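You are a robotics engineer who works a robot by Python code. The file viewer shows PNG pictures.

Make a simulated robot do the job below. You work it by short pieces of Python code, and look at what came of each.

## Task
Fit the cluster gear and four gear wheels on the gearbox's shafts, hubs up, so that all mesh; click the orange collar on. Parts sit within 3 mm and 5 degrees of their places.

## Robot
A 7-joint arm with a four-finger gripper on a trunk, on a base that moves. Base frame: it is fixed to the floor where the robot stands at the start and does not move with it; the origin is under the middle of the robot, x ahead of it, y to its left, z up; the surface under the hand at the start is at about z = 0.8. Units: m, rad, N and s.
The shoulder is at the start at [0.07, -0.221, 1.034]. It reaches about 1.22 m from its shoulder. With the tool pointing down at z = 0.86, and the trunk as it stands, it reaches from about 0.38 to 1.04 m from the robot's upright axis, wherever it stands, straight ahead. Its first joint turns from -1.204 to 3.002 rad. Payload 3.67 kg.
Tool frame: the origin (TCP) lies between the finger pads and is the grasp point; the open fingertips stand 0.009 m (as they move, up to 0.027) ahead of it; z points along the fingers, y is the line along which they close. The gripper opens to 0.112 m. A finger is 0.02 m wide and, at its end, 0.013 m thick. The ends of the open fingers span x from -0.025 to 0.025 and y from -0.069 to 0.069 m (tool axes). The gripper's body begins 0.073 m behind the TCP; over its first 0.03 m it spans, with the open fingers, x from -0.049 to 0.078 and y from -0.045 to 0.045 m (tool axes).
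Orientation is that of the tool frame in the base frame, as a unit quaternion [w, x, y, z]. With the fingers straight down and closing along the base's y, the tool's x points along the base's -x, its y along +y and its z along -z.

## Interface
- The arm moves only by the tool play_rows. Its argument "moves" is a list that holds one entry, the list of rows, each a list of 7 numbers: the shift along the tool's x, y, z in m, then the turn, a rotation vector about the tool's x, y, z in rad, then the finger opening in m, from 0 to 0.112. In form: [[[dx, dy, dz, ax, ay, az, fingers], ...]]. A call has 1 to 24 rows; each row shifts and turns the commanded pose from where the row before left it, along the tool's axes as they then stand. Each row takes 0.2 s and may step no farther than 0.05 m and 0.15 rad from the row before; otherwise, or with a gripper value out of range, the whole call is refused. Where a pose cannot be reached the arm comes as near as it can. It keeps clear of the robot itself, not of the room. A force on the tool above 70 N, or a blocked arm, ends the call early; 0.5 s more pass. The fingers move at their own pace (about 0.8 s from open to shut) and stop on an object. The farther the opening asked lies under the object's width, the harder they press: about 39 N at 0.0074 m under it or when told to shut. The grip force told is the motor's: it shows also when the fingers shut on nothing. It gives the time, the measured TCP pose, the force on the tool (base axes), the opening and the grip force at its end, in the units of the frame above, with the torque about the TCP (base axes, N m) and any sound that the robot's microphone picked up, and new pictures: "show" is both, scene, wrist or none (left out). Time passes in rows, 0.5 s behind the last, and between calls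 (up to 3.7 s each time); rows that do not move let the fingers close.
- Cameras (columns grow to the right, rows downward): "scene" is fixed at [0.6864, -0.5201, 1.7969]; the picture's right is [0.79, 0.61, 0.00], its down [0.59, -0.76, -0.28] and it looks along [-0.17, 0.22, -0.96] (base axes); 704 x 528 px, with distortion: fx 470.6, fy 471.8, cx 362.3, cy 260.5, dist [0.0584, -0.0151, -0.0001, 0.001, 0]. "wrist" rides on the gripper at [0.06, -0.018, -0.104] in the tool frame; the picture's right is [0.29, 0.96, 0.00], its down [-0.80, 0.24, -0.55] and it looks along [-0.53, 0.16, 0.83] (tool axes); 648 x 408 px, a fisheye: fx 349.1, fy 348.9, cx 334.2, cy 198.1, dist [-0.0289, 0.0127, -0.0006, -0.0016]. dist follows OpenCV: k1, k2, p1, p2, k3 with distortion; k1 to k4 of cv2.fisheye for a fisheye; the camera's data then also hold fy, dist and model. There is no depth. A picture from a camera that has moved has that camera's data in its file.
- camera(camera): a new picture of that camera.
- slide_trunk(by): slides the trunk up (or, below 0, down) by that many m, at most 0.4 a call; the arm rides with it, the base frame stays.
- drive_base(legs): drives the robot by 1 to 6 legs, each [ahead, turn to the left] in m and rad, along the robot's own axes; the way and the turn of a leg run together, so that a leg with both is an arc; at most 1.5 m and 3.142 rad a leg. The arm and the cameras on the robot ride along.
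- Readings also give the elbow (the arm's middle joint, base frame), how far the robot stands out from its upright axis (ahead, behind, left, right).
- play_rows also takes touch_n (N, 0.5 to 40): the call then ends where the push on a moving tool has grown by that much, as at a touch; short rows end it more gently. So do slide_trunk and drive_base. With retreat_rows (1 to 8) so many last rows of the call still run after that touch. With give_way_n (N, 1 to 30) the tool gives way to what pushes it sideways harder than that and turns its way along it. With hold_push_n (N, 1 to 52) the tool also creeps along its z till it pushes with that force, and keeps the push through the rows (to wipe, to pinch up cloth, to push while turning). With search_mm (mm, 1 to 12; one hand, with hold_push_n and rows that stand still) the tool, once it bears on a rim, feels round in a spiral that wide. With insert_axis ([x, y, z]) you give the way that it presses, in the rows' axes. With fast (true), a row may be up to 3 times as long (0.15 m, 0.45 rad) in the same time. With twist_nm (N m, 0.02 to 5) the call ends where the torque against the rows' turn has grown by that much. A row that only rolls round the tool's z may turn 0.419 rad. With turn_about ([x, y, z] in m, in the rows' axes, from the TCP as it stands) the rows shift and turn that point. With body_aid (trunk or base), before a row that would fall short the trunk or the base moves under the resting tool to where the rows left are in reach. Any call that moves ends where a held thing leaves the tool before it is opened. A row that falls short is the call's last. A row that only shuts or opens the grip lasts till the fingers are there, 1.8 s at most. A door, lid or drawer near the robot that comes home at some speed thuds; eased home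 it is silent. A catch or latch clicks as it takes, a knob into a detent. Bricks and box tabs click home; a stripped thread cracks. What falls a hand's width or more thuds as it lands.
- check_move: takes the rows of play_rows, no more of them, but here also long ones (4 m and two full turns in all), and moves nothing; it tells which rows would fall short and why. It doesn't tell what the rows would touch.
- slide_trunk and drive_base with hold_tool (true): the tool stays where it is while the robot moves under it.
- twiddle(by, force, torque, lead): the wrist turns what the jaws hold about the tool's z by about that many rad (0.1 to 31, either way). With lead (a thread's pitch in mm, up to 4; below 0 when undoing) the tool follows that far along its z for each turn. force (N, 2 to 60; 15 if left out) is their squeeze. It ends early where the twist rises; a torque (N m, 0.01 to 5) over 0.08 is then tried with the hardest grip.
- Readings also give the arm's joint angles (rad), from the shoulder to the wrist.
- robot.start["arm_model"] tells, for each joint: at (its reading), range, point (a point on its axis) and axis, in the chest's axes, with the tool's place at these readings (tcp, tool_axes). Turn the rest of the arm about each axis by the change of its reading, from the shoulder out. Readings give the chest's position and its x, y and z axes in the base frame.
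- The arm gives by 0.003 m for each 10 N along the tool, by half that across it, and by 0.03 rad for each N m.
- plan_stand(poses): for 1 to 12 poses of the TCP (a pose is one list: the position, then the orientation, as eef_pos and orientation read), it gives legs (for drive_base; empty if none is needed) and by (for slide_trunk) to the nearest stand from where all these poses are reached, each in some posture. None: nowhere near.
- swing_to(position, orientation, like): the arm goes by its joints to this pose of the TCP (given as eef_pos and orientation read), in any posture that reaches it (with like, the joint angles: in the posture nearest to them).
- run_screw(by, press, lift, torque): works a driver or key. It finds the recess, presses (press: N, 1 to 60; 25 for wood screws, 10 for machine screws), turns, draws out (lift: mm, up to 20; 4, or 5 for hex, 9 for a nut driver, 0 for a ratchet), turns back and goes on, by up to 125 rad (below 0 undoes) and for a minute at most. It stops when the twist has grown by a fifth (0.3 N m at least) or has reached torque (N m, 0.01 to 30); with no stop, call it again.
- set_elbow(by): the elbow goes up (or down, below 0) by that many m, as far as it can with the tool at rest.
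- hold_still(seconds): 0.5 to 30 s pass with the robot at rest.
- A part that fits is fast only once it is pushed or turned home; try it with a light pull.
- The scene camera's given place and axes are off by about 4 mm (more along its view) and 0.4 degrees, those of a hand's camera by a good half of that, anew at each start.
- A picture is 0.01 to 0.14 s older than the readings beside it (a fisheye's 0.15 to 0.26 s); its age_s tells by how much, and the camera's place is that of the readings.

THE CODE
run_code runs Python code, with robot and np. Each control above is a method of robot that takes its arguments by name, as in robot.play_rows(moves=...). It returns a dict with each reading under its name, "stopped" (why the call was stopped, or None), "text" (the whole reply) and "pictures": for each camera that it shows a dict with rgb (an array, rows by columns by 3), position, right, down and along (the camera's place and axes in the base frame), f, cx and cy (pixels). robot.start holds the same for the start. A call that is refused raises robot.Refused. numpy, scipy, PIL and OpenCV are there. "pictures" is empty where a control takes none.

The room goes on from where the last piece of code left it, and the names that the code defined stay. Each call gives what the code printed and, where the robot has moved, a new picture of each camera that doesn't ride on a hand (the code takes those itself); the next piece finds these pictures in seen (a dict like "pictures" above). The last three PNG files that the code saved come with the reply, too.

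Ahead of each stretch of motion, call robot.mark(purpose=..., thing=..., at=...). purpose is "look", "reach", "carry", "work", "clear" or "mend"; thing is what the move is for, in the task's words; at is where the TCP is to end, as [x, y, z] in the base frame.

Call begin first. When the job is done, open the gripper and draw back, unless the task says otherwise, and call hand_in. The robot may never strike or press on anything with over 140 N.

Request:
begin()

```text
The code runs in /workdir/runs/start0.
t: 0.0
eef_pos: [0.6361, 0.0026, 1.175]
orientation: [-0.001, 0.0, 1.0, 0.0]
contact_force: [-0.6, 0.0, -0.4]
ft_torque: [0.0, 0.0, 0.0]
width: 0.1119
gripper_force: 0.2
joint angles: [2.92, -0.031, 0.419, 1.717, -0.066, -1.208, 0.44]
elbow: [0.2188, -0.1914, 1.534]
trunk travel left (down, up): [-0.482, 0.358]
robot x, y, heading: [0.0004, -0.0011, -0.005]
stands out: [0.698, 0.28, 0.3, 0.3]
chest position: [-0.0003, -0.0002, 1.0348]
chest axes: [[1.0, 0.0, -0.0001], [0.0, 1.0, 0.0002], [0.0001, -0.0002, 1.0]]
at 0 s; pictures: scene
```

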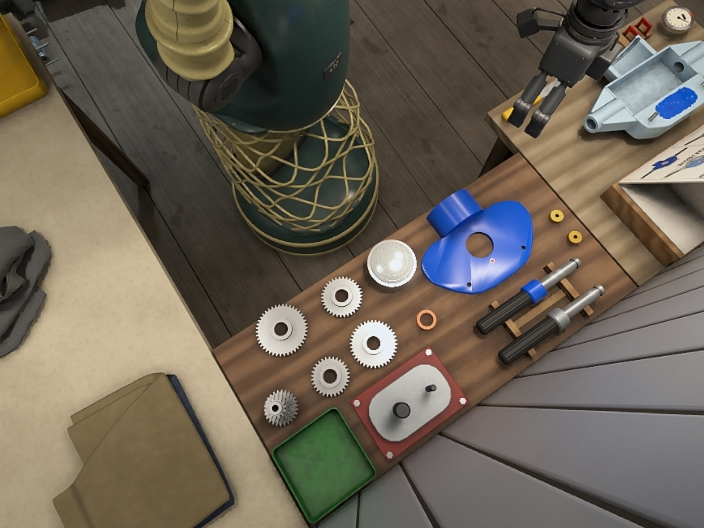

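```python
import cv2, json
from PIL import Image
print(robot.start.keys())
print(robot.start['arm_model'])
r=robot.camera(camera='scene'); S=r['pictures']['scene']
print({k:v for k,v in S.items() if k!='rgb'})
im=Image.fromarray(S['rgb']); im.crop((240,230,490,480)).resize((1250,1250),Image.LANCZOS).save('a.png')
r=robot.camera(camera='wrist'); W=r['pictures']['wrist']
print({k:v for k,v in W.items() if k!='rgb'})
Image.fromarray(W['rgb']).save('b.png')
```

```text
dict_keys(['stopped', 'text', 't', 'eef_pos', 'orientation', 'contact_force', 'ft_torque', 'width', 'gripper_force', 'joint angles', 'elbow', 'trunk travel left (down, up)', 'robot x, y, heading', 'stands out', 'chest position', 'chest axes', 'pictures', 'arm_model'])
{'at': [2.91959, -0.03124, 0.4187, 1.7181, -0.06597, -1.20864, 0.43912], 'range': [[-1.15192, 2.96706], [-0.40143, 2.56563], [-2.56563, 2.56563], [0.03491, 2.51327], [-2.86234, 2.86234], [-2.00713, 2.00713], [-3.00197, 3.00197]], 'point': [[0.0699, -0.136, 0.0001], [0.0699, -0.2213, 0.0001], [0.1042, -0.2164, 0.1522], [0.2167, -0.1901, 0.4993], [0.3595, -0.1257, 0.479], [0.6358, 0.004, 0.3634], [0.6358, 0.004, 0.3084]], 'axis': [[0.0, -1.0, 0.0002], [0.9755, 0.0, -0.2201], [0.2199, 0.0314, 0.975], [-0.403, 0.9132, 0.0614], [0.8465, 0.3974, -0.3543], [0.425, -0.9052, 0.0003], [0.0002, -0.0002, -1.0]], 'slides': [False, False, False, False, False, False, False], 'tcp': [0.6358, 0.0039, 0.1419], 'tool_axes': [[-1.0, 0.0001, -0.0002], [0.0001, 1.0, -0.0002], [0.0002, -0.0002, -1.0]]}
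{'position': array([ 0.6864, -0.5201,  1.7969]), 'right': array([0.79  , 0.6131, 0.    ]), 'down': array([ 0.5884, -0.7583, -0.2807]), 'along': array([-0.1721,  0.2218, -0.9598]), 'f': 470.6, 'cx': 362.3, 'cy': 260.5, 'fy': 471.8, 'dist': array([ 0.0584, -0.0151, -0.0001,  0.001 ,  0.    ]), 'model': 'radial', 'age_s': 0.119}
{'position': array([ 0.576 , -0.0145,  1.2786]), 'right': array([-2.885e-01,  9.574e-01, -5.000e-04]), 'down': array([0.7967, 0.2404, 0.5546]), 'along': array([ 0.5311,  0.1596, -0.8321]), 'f': 349.1, 'cx': 334.2, 'cy': 198.1, 'fy': 348.9, 'dist': array([-0.0289,  0.0127, -0.0006, -0.0016]), 'model': 'fisheye', 'age_s': 0.179}
at 0 s; pictures: a.png, b.png
```

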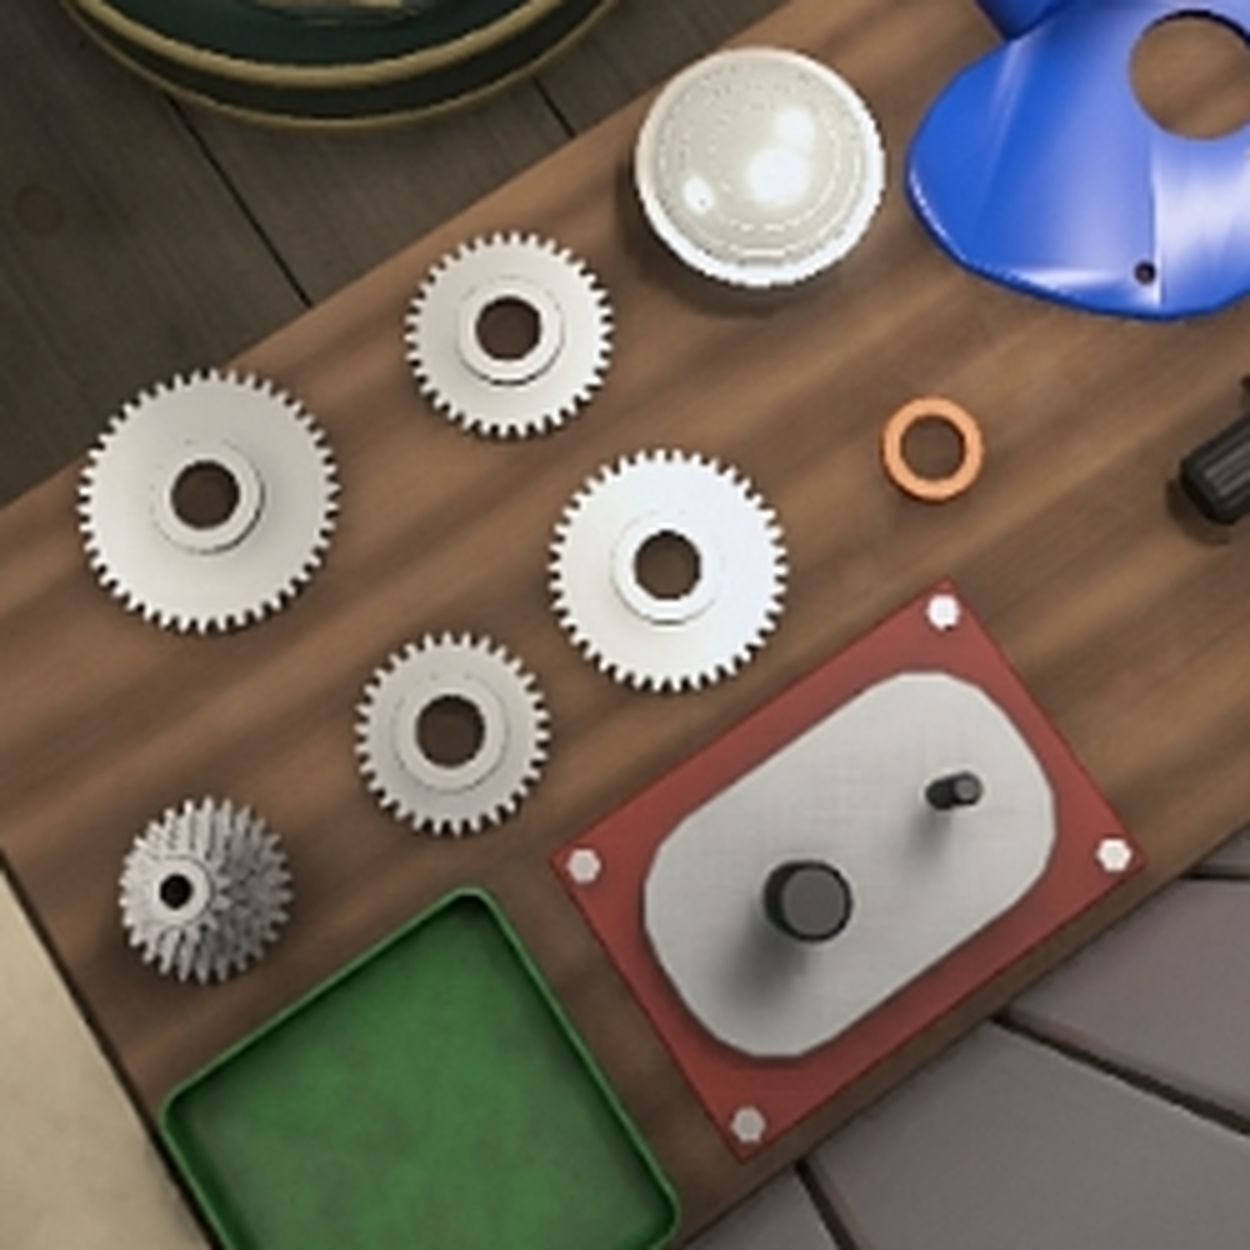

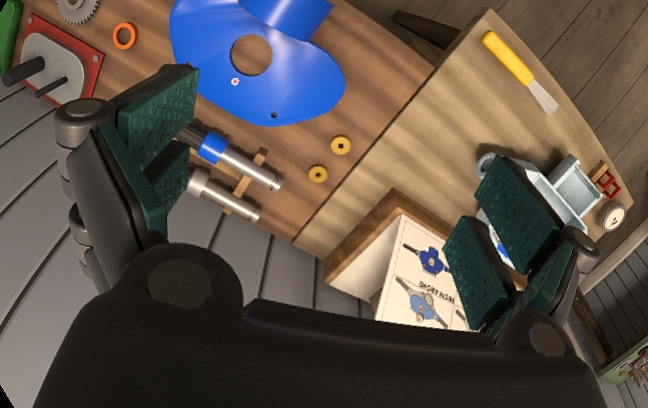

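```python
from scipy.spatial.transform import Rotation as Rot
from scipy import optimize, ndimage
np.set_printoptions(precision=4,suppress=True,linewidth=150)
def camR(P):
    R=np.array([P['right'],P['down'],P['along']],float)
    u,s,vt=np.linalg.svd(R); return u@vt
def K(P): return np.array([[P['f'],0,P['cx']],[0,P['fy'],P['cy']],[0,0,1.]])
def proj(P,X):
    X=np.atleast_2d(X).astype(float); Xc=(X-P['position'])@camR(P).T
    if P['model']=='fisheye':
        r=np.hypot(Xc[:,0],Xc[:,1]); th=np.arctan2(r,Xc[:,2]); k=P['dist']
        td=th*(1+k[0]*th**2+k[1]*th**4+k[2]*th**6+k[3]*th**8)
        s=td/np.maximum(r,1e-12)
        return np.c_[P['f']*Xc[:,0]*s+P['cx'],P['fy']*Xc[:,1]*s+P['cy']]
    return cv2.projectPoints(Xc,np.zeros(3),np.zeros(3),K(P),np.array(P['dist']))[0][:,0]
def ray(P,uv):
    uv=np.atleast_2d(uv).astype(float)
    if P['model']=='fisheye':
        x=(uv[:,0]-P['cx'])/P['f']; y=(uv[:,1]-P['cy'])/P['fy']; td=np.hypot(x,y); th=td.copy(); k=P['dist']
        for _ in range(30): th=td/(1+k[0]*th**2+k[1]*th**4+k[2]*th**6+k[3]*th**8)
        s=np.sin(th)/np.maximum(td,1e-12); d=np.c_[x*s,y*s,np.cos(th)]
    else:
        n=cv2.undistortPoints(uv[:,None],K(P),np.array(P['dist']))[:,0]; d=np.c_[n,np.ones(len(n))]; d/=np.linalg.norm(d,axis=1)[:,None]
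    return d@camR(P)
def back(P,uv,z):
    d=ray(P,uv); t=(z-P['position'][2])/d[:,2]; return P['position']+d*t[:,None]
def tri(obs):
    A=np.zeros((3,3));b=np.zeros(3)
    for P,uv in obs:
        d=ray(P,uv)[0]; M=np.eye(3)-np.outer(d,d); A+=M; b+=M@P['position']
    X=np.linalg.solve(A,b); return X,[proj(P,X)[0]-uv for P,uv in obs]
def crop(P,box,sc,name,pts=None,gamma=1.0):
    a=P['rgb'] if isinstance(P,dict) else P
    if gamma!=1: a=(255*(a/255.)**gamma).astype(np.uint8)
    im=np.array(Image.fromarray(a).crop(box).resize((int((box[2]-box[0])*sc),int((box[3]-box[1])*sc)),Image.BICUBIC))
    if pts is not None:
        cols=[(255,0,0),(0,255,0),(0,160,255),(255,255,0),(255,0,255),(0,255,255)]
        for i,pp in enumerate(pts):
            for p in np.atleast_2d(pp):
                cv2.circle(im,(int(round((p[0]-box[0]+.5)*sc-.5)),int(round((p[1]-box[1]+.5)*sc-.5))),1,cols[i%6],-1)
    Image.fromarray(im).save(name)
S0=S;W0=W
def fromcrop(p,box,sc): return np.array([(p[0]+.5)/sc-.5+box[0],(p[1]+.5)/sc-.5+box[1]])
bx=(240,230)
for n,p,rr in [('g4',(209,500),132),('g2',(510,335),105),('g3',(668,570),122),('g1',(452,733),100),('cl',(206,890),90),('collar',(932,450),52),('thick',(800,900),40),('thin',(940,795),15)]:
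    c=back(S,fromcrop(p,bx,5),0.81)[0]; e=back(S,fromcrop((p[0]+rr,p[1]),bx,5),0.81)[0]
    print(n,c,np.linalg.norm(e-c))
crop(W,(0,0,160,120),8,'b.png')
crop(S,(255,380,310,435),18,'a.png')
crop(S,(345,340,475,470),9,'c.png')
```

```text
g4 [ 0.4678 -0.5143  0.81  ] 0.05510670164214694
g2 [ 0.5236 -0.3825  0.81  ] 0.04486646782055999
g3 [ 0.6371 -0.4197  0.81  ] 0.05058089178319724
g1 [ 0.6073 -0.5254  0.81  ] 0.04064201937105496
cl [ 0.5677 -0.6319  0.81  ] 0.03577003110908051
collar [ 0.6945 -0.312   0.81  ] 0.021806080563326304
thick [ 0.7569 -0.4901  0.81  ] 0.015894054791752554
thin [ 0.7777 -0.4233  0.81  ] 0.006026386972646639
at 0 s; pictures: b.png, a.png, c.png
```

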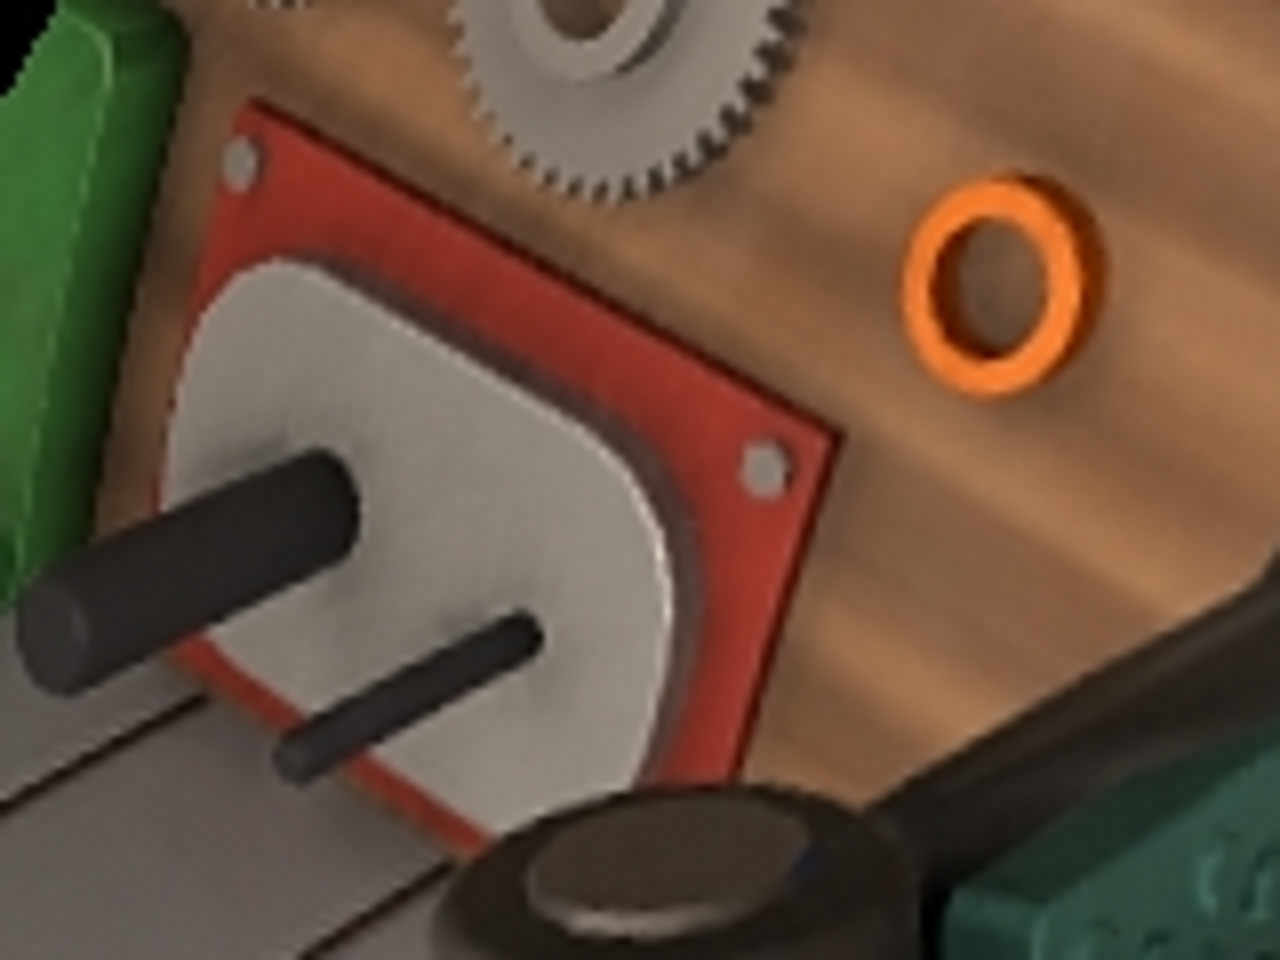

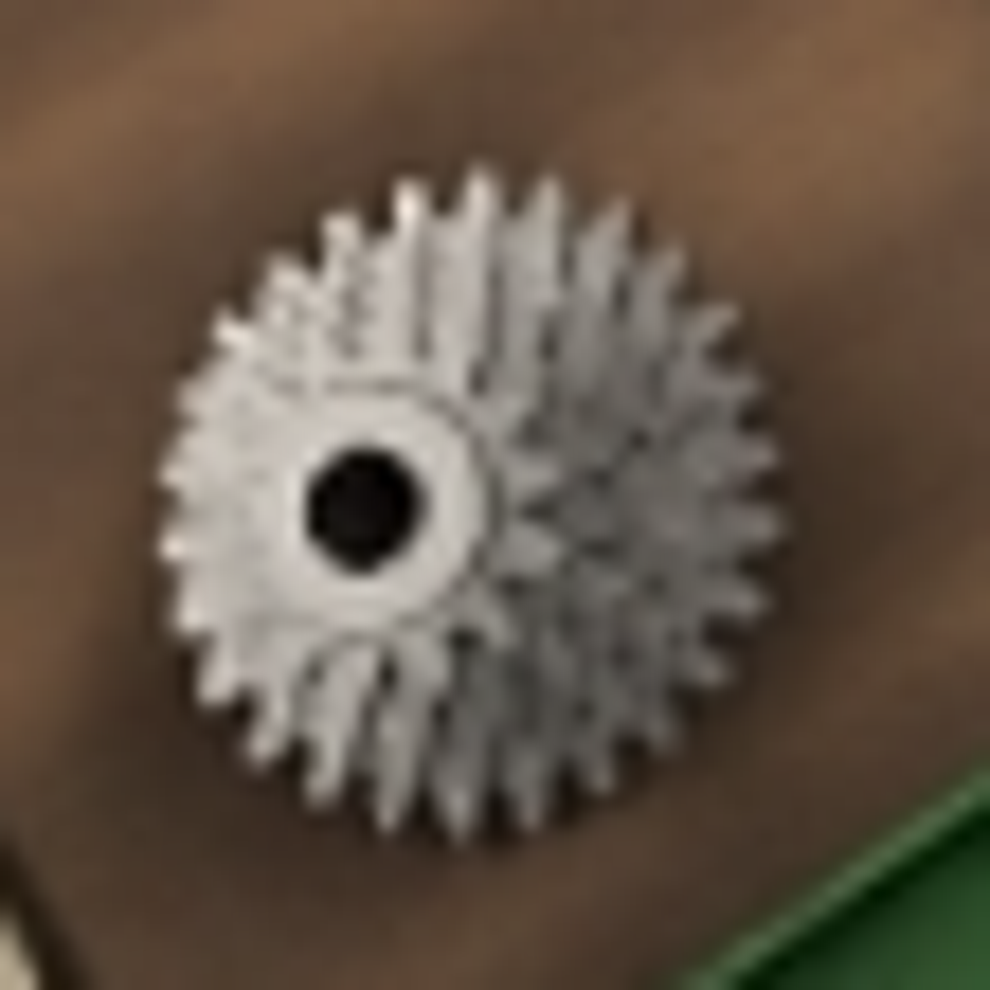

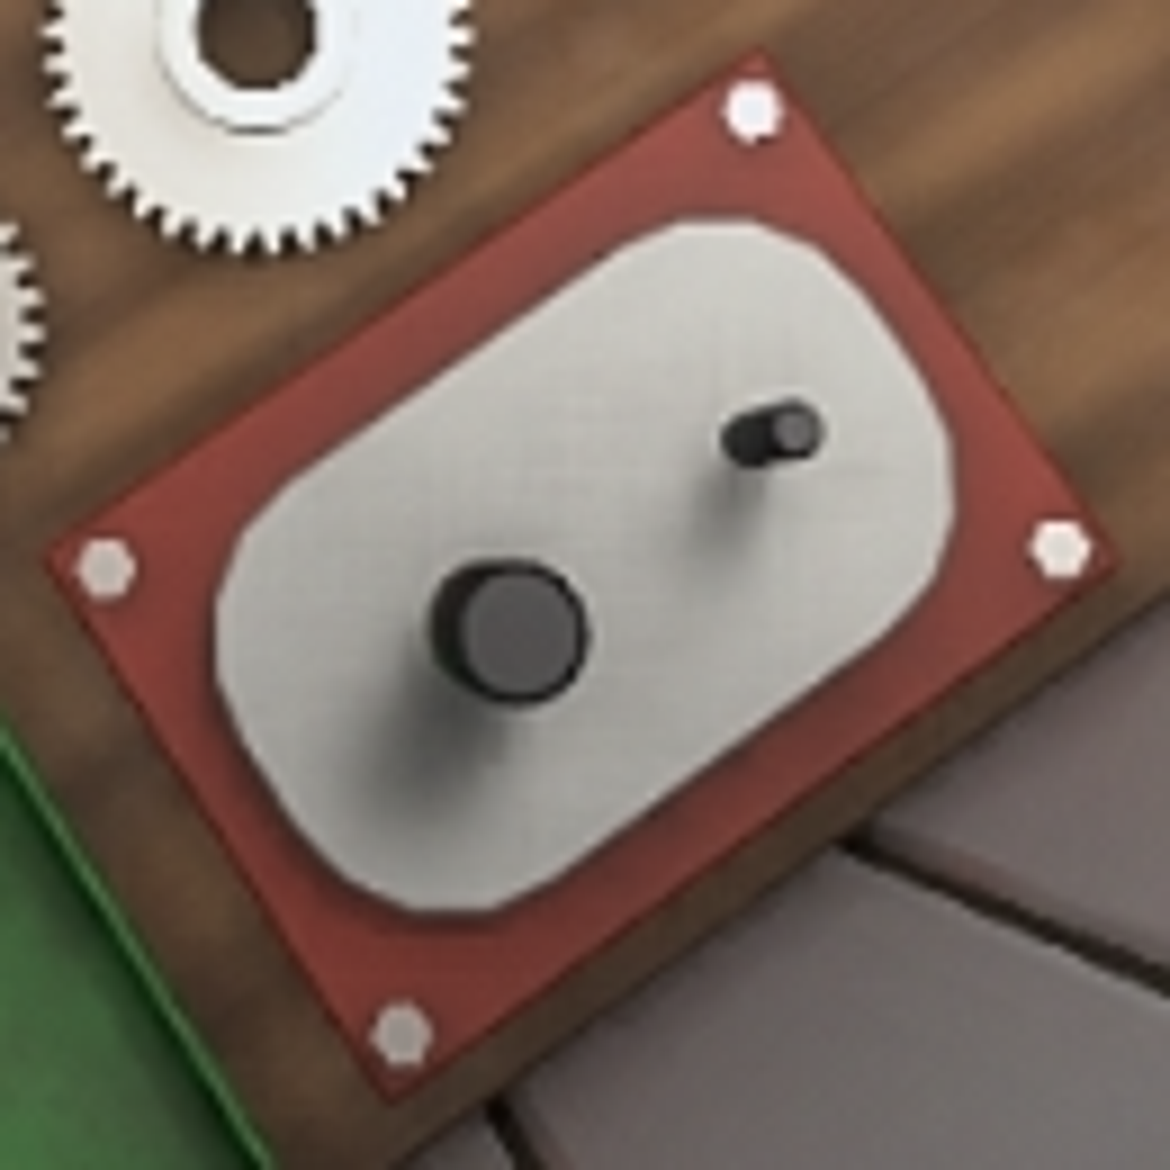

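```python
sb=(345,340); wb=(0,0)
for n,ps,pw in [('boltA',(105,568),(240,162)),('boltB',(752,110),(764,468)),('thick top',(520,632),(50,632)),('thin top',(793,431),(293,762)),('thick bot',(493,625),(320,507)),('thin bot',(748,440),(523,635)),('cornerB',(760,45),(838,432))]:
    print(n,tri([(S,fromcrop(ps,sb,9)),(W,fromcrop(pw,wb,8))]))
print('collar',tri([(S,fromcrop((932,449),bx,5)),(W,fromcrop((992,288),wb,8))]))
print('g3hub',tri([(S,fromcrop((667,566),bx,5)),(W,fromcrop((585,-25),wb,8))]))
def samp(P,X,ch=None):
    uv=proj(P,X); a=P['rgb'].astype(float)
    g=a.mean(2) if ch is None else (a@np.array(ch,float))
    return ndimage.map_coordinates(g,[uv[:,1],uv[:,0]],order=1,mode='nearest')
def circ(c,r,n=120,th=None):
    th=np.linspace(0,2*np.pi,n,endpoint=False) if th is None else th
    return np.c_[c[0]+r*np.cos(th),c[1]+r*np.sin(th),np.full(len(th),c[2])]
def teeth(P,c,r):
    v=samp(P,circ(c,r,720),[0,0,1]); F=np.fft.rfft(v); k=np.argmax(np.abs(F[12:80]))+12
    return k,np.degrees(-np.angle(F[k])/k),np.abs(F[k])/360
G={'g4':([0.4678,-0.5143],.055),'g2':([0.5236,-0.3825],.045),'g3':([.6371,-.4197],.05),'g1':([.6073,-.5254],.04),'cl':([.5677,-.6319],.035)}
for n,(c,r) in G.items():
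    f=lambda p:-teeth(S,[p[0],p[1],.81],r-0.0025)[2]
    o=optimize.minimize(f,c,method='Nelder-Mead',options=dict(initial_simplex=np.array(c)+np.array([[0,0],[.001,0],[0,.001]]),xatol=1e-5))
    print(n,o.x,teeth(S,[*o.x,.81],r-.0025))
```

```text
boltA (array([ 0.6786, -0.5334,  0.8041]), [array([-1.0043, -0.5292]), array([0.0962, 1.2056])])
boltB (array([ 0.7348, -0.3631,  0.804 ]), [array([-0.9401, -0.3406]), array([0.1476, 1.2023])])
thick top (array([ 0.7527, -0.4907,  0.9013]), [array([-0.9703, -0.3969]), array([0.1849, 1.1159])])
thin top (array([ 0.7754, -0.4241,  0.8902]), [array([-0.5484, -0.1836]), array([0.1198, 0.6463])])
thick bot (array([ 0.7532, -0.4904,  0.8148]), [array([-1.1379, -0.4768]), array([0.1795, 1.3001])])
thin bot (array([ 0.7754, -0.424 ,  0.814 ]), [array([-0.9479, -0.3335]), array([0.1747, 1.1049])])
cornerB (array([ 0.7277, -0.3488,  0.7969]), [array([-1.0965, -0.4002]), array([0.1615, 1.4255])])
collar (array([ 0.6925, -0.3104,  0.8016]), [array([-0.8389, -0.3255]), array([0.0955, 1.1716])])
g3hub (array([ 0.6343, -0.4191,  0.8108]), [array([-0.6795, -0.3644]), array([0.0314, 0.9462])])
g4 [ 0.467 -0.514] (np.int64(42), np.float64(-0.3703270379536448), np.float64(66.98885719792119))
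g2 [ 0.5226 -0.3819] (np.int64(34), np.float64(-1.9280712273727316), np.float64(66.10890003807003))
g3 [ 0.6363 -0.4192] (np.int64(38), np.float64(-0.9377900687975923), np.float64(74.72728060012174))
g1 [ 0.6067 -0.5251] (np.int64(30), np.float64(-0.1916489458208149), np.float64(64.65782912740559))
cl [ 0.5669 -0.6318] (np.int64(26), np.float64(4.45641557088321), np.float64(39.27278198974234))
at 0 s; pictures: none, as the robot has not moved
```

```python
def q2R(q): return Rot.from_quat([q[1],q[2],q[3],q[0]]).as_matrix()
def R2q(R): q=Rot.from_matrix(R).as_quat(); return [q[3],q[0],q[1],q[2]]
def Rdown(hd):
    a=np.radians(hd); x=np.array([np.cos(a),np.sin(a),0]); z=np.array([0,0,-1.]); return np.c_[x,np.cross(z,x),z]
def heading(R): return np.degrees(np.arctan2(R[1,0],R[0,0]))
last=robot.start
CMD=dict(p=np.array(last['eef_pos'],float),R=q2R(last['orientation']),w=0.112)
LOG=[]
def rep(r):
    global last; last=r; R=q2R(r['orientation'])
    print('t',r['t'],'pos',np.array(r['eef_pos']),'hd %.2f'%heading(R),'zax',R[:,2],'F',r['contact_force'],'T',r['ft_torque'],'w',r['width'],'gf',r['gripper_force'],'stop',r['stopped'])
    for l in r['text'].split('\n'):
        if l.split(':')[0] not in robot.start.keys(): print('  >',l)
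def rows_from(poses,start=None):
    s=CMD if start is None else start
    p,R=s['p'].copy(),s['R'].copy(); rows=[]
    for (p1,R1,w) in poses:
        rows.append([float(v) for v in [*(R.T@(p1-p)),*Rot.from_matrix(R.T@R1).as_rotvec(),w]]); p,R=p1,R1
    return rows
def path(wps,R1=None,w1=None,step=0.04,astep=0.13,rnd=0.04,turn=(0,1),wspan=(0,1),nmin=2):
    # rounded polyline from the commanded pose, eased in and out
    pts=[CMD['p']]+[np.array(w,float) for w in wps]; dense=[pts[0]]
    for i in range(1,len(pts)-1):
        a,b,c=pts[i-1:i+2]; la,lc=np.linalg.norm(b-a),np.linalg.norm(c-b)
        r=min(rnd,la*(.9 if i==1 else .5),lc*(.9 if i==len(pts)-2 else .5)); A=b+(a-b)/la*r; C=b+(c-b)/lc*r
        dense+=[(1-t)**2*A+2*t*(1-t)*b+t*t*C for t in np.linspace(0,1,20)]
    dense.append(pts[-1]); dense=np.array(dense); s=np.r_[0,np.cumsum(np.linalg.norm(np.diff(dense,axis=0),axis=1))]
    R0=CMD['R']; R1=R0 if R1 is None else R1; w0=CMD['w']; w1=w0 if w1 is None else w1
    rv=Rot.from_matrix(R0.T@R1).as_rotvec()
    for n in range(nmin,60):
        v=np.minimum(1,np.minimum(np.arange(n)+.6,n-np.arange(n)-.5)/2.5); u=np.cumsum(v)/v.sum()
        ur=np.clip((u-turn[0])/(turn[1]-turn[0]),0,1)
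        if np.diff(np.r_[0,u]).max()*s[-1]<=step and np.diff(np.r_[0,ur]).max()*np.linalg.norm(rv)<=astep: break
    uw=np.clip((u-wspan[0])/(wspan[1]-wspan[0]),0,1)
    return [(np.array([np.interp(a*s[-1],s,dense[:,k]) for k in range(3)]),R0@Rot.from_rotvec(rv*b).as_matrix(),w0+(w1-w0)*c) for a,b,c in zip(u,ur,uw)]
def play(poses,**kw):
    r=robot.play_rows(moves=[rows_from(poses)],**kw); rep(r)
    if r['stopped'] or 'hold_push_n' in kw or 'give_way_n' in kw:
        CMD.update(p=np.array(r['eef_pos'],float),R=q2R(r['orientation']),w=poses[-1][2])
    else:
        CMD.update(p=poses[-1][0].copy(),R=poses[-1][1].copy(),w=poses[-1][2]); print('   meas-cmd',np.array(r['eef_pos'])-CMD['p'])
    LOG.append(r); return r
PICS={}
def snap(name):
    r=robot.camera(camera='wrist'); P=r['pictures']['wrist']
    src=r if 'eef_pos' in r else last
    P['tp']=np.array(src['eef_pos'],float); P['tR']=q2R(src['orientation']); P['w']=src['width']; PICS[name]=P
    crop(P,(0,0,648,408),2,'w.png'); return P
W0['tp']=CMD['p'].copy(); W0['tR']=CMD['R'].copy(); W0['w']=.1119; PICS['w0']=W0
HD=71.3
tests=[([.61,-.31,1.03],HD),([.567,-.632,.95],HD),([.567,-.632,.88],HD),([.775,-.424,1.0],HD),([.775,-.424,.9],HD),([.607,-.525,.83],HD),([.753,-.49,.85],HD),([.523,-.382,.83],HD),([.467,-.514,.83],HD),([.693,-.311,.82],HD)]
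print(robot.check_move(moves=[rows_from([(np.array(p),Rdown(h),.06) for p,h in tests])])['text'])
print('wall foot',back(S,[[400,462],[480,405],[640,287]],.795))
```

```text
every row is in reach
wall foot [[ 0.8157 -0.5668  0.795 ]
 [ 0.8803 -0.3825  0.795 ]
 [ 1.0126  0.0292  0.795 ]]
at 0 s; pictures: scene
```

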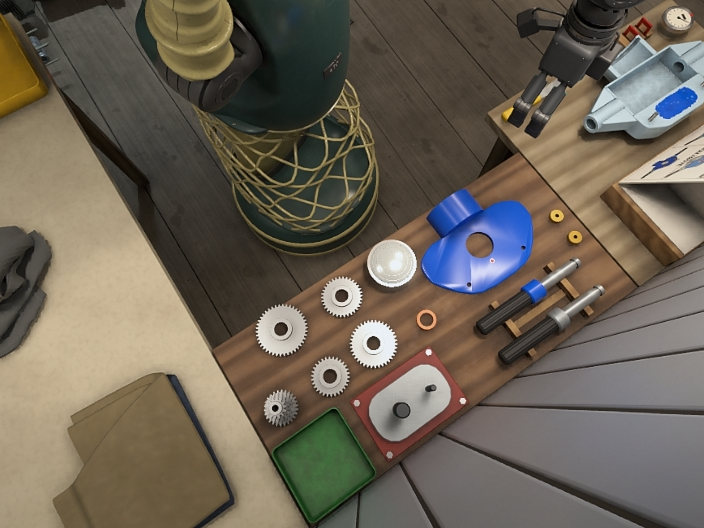

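```python
robot.mark(purpose='reach',thing='cluster gear',at=[0.565,-0.632,0.89])
r=play(path([[.603,-.31,1.05]],R1=Rdown(105),w1=.112))
P=snap('w1'); print(r['joint angles'],r['elbow'])
```

```text
t 3.1 pos [ 0.6025 -0.3111  1.0507] hd 104.86 zax [ 0.0024  0.0032 -1.    ] F [-0.8, -1.2, -0.1] T [0.01, 0.0, -0.05] w 0.1119 gf 0.1 stop None
  > joints allow a turn about the tool's z of: [2.269, -5.236]
   meas-cmd [-0.0005 -0.0011  0.0007]
[2.96, 0.367, 0.072, 2.032, -0.449, -0.991, 1.578] [0.1963, -0.4062, 1.505]
at 3 s; pictures: scene, w.png
```

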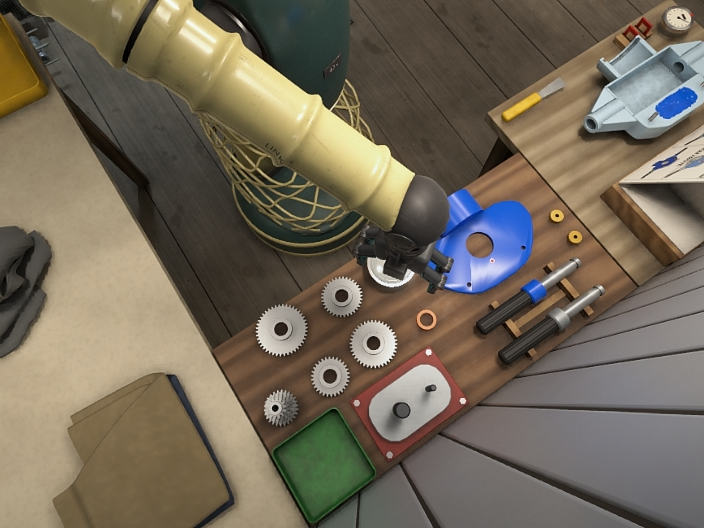

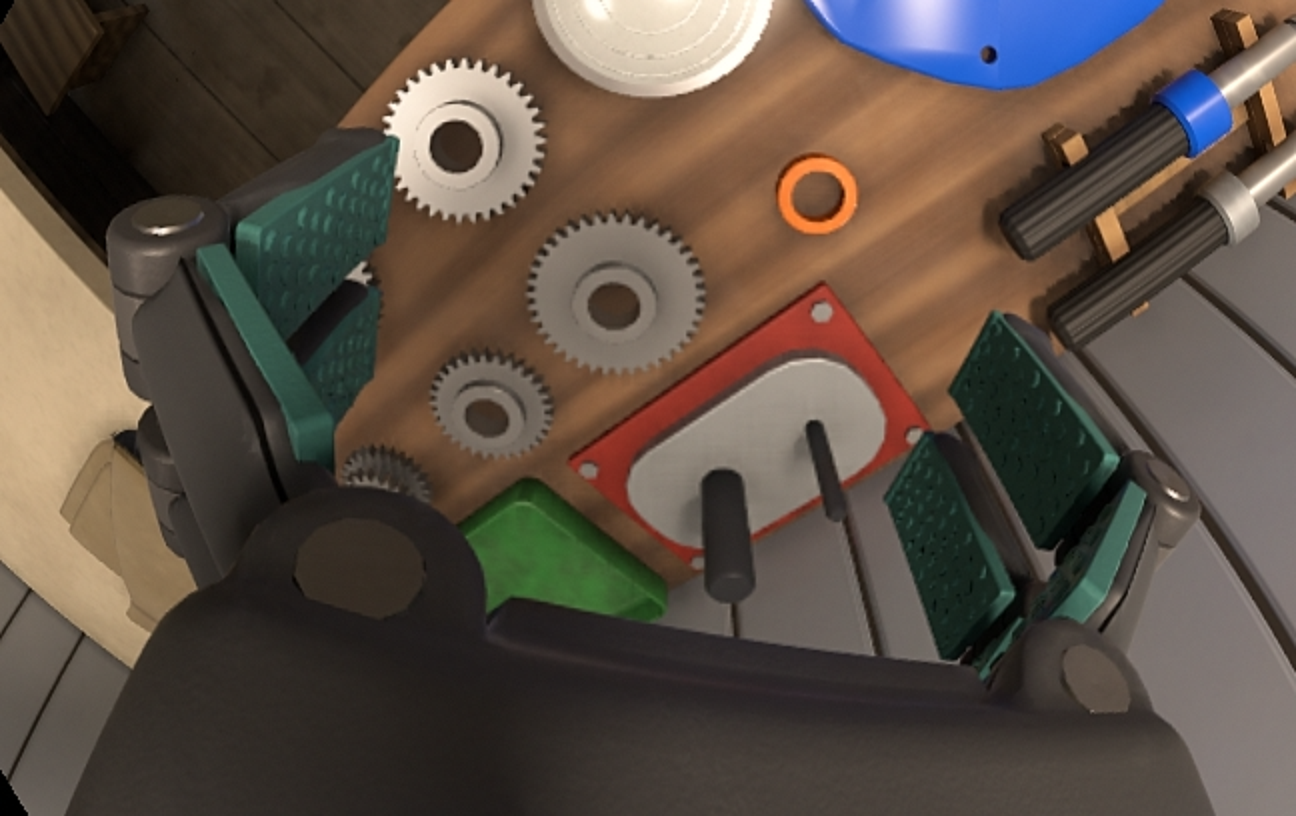

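```python
r=play(path([[.572,-.575,.955]],R1=Rdown(HD),w1=.056))
P=snap('w2'); print(r['joint angles'],r['elbow'])
```

```text
t 5.8 pos [ 0.5731 -0.5729  0.9575] hd 71.04 zax [-0.0007  0.0044 -1.    ] F [0.7, 0.1, -0.4] T [-0.02, 0.01, 0.02] w 0.0571 gf 0.0 stop None
  > joints allow a turn about the tool's z of: [0.698, -5.236]
   meas-cmd [0.0011 0.0021 0.0025]
[2.902, 1.421, 0.426, 1.93, -1.367, -1.689, 2.321] [0.1209, -0.7332, 1.1171]
at 6 s; pictures: scene, w.png
```

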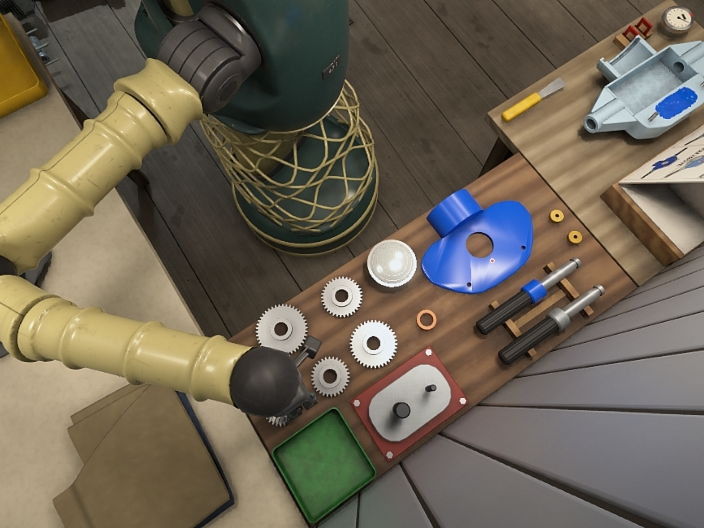

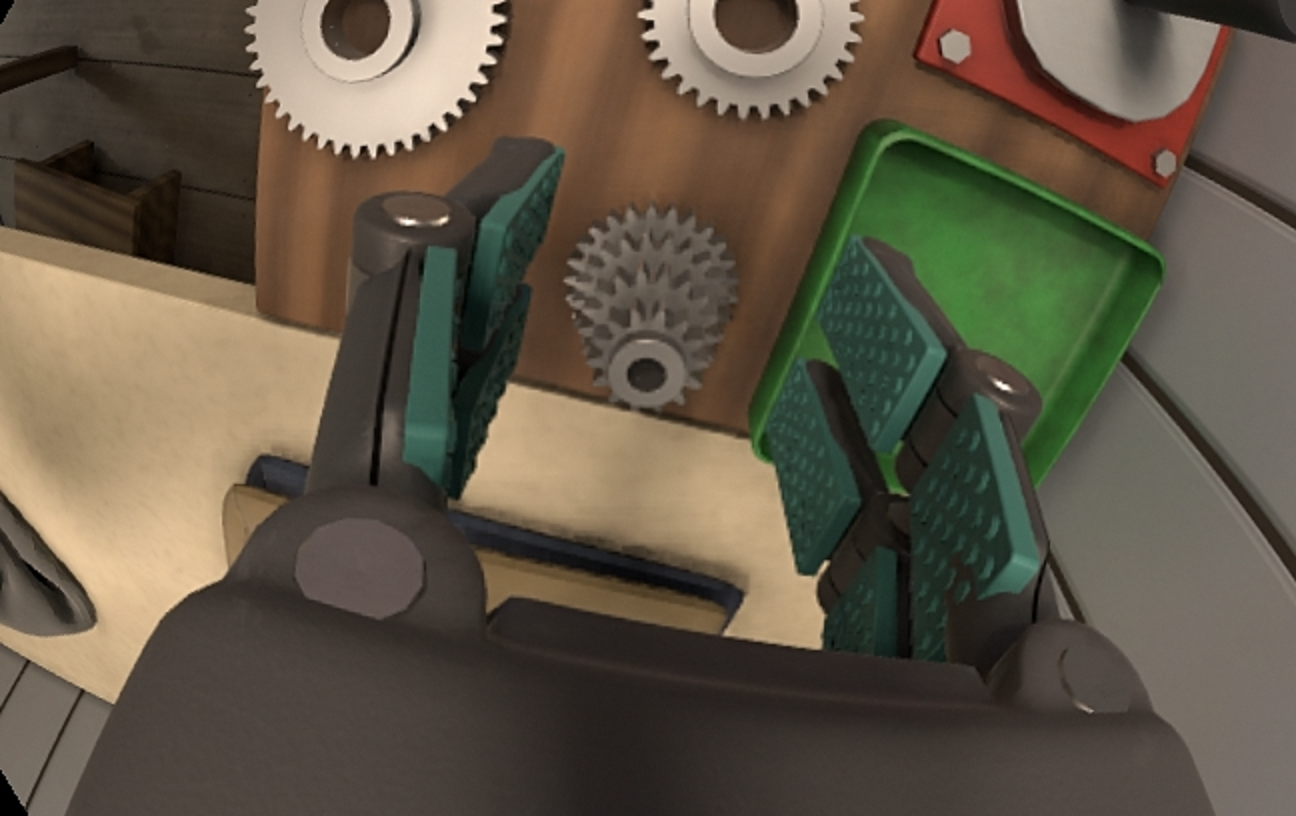

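```python
for k,P in PICS.items():
    print(k,P['tp'],P['tR'].T@(P['position']-P['tp']),(camR(P)@P['tR']).ravel())
print(robot.camera(camera='wrist')['text'])
P=PICS['w2']
crop(P,(270,90,390,220),9,'a.png',gamma=.8)
crop(P,(220,50,490,300),5,'b.png',gamma=.7)
crop(PICS['w1'],(180,20,480,310),4.5,'c.png',gamma=.8)
```

```text
w0 [0.6361 0.0026 1.175 ] [ 0.0603 -0.0171 -0.1035] [ 0.2885  0.9575  0.0011 -0.7955  0.2404 -0.5562 -0.5328  0.1596  0.8311]
w1 [ 0.6025 -0.3111  1.0507] [ 0.0614 -0.0171 -0.1026] [ 0.2871  0.9579  0.0006 -0.7979  0.2395 -0.5532 -0.5301  0.1583  0.833 ]
w2 [ 0.5731 -0.5729  0.9575] [ 0.0593 -0.0166 -0.1032] [ 0.2904  0.9569  0.0001 -0.7966  0.2418 -0.5541 -0.5302  0.1608  0.8325]
taken
at 6 s; pictures: a.png, b.png, c.png
```

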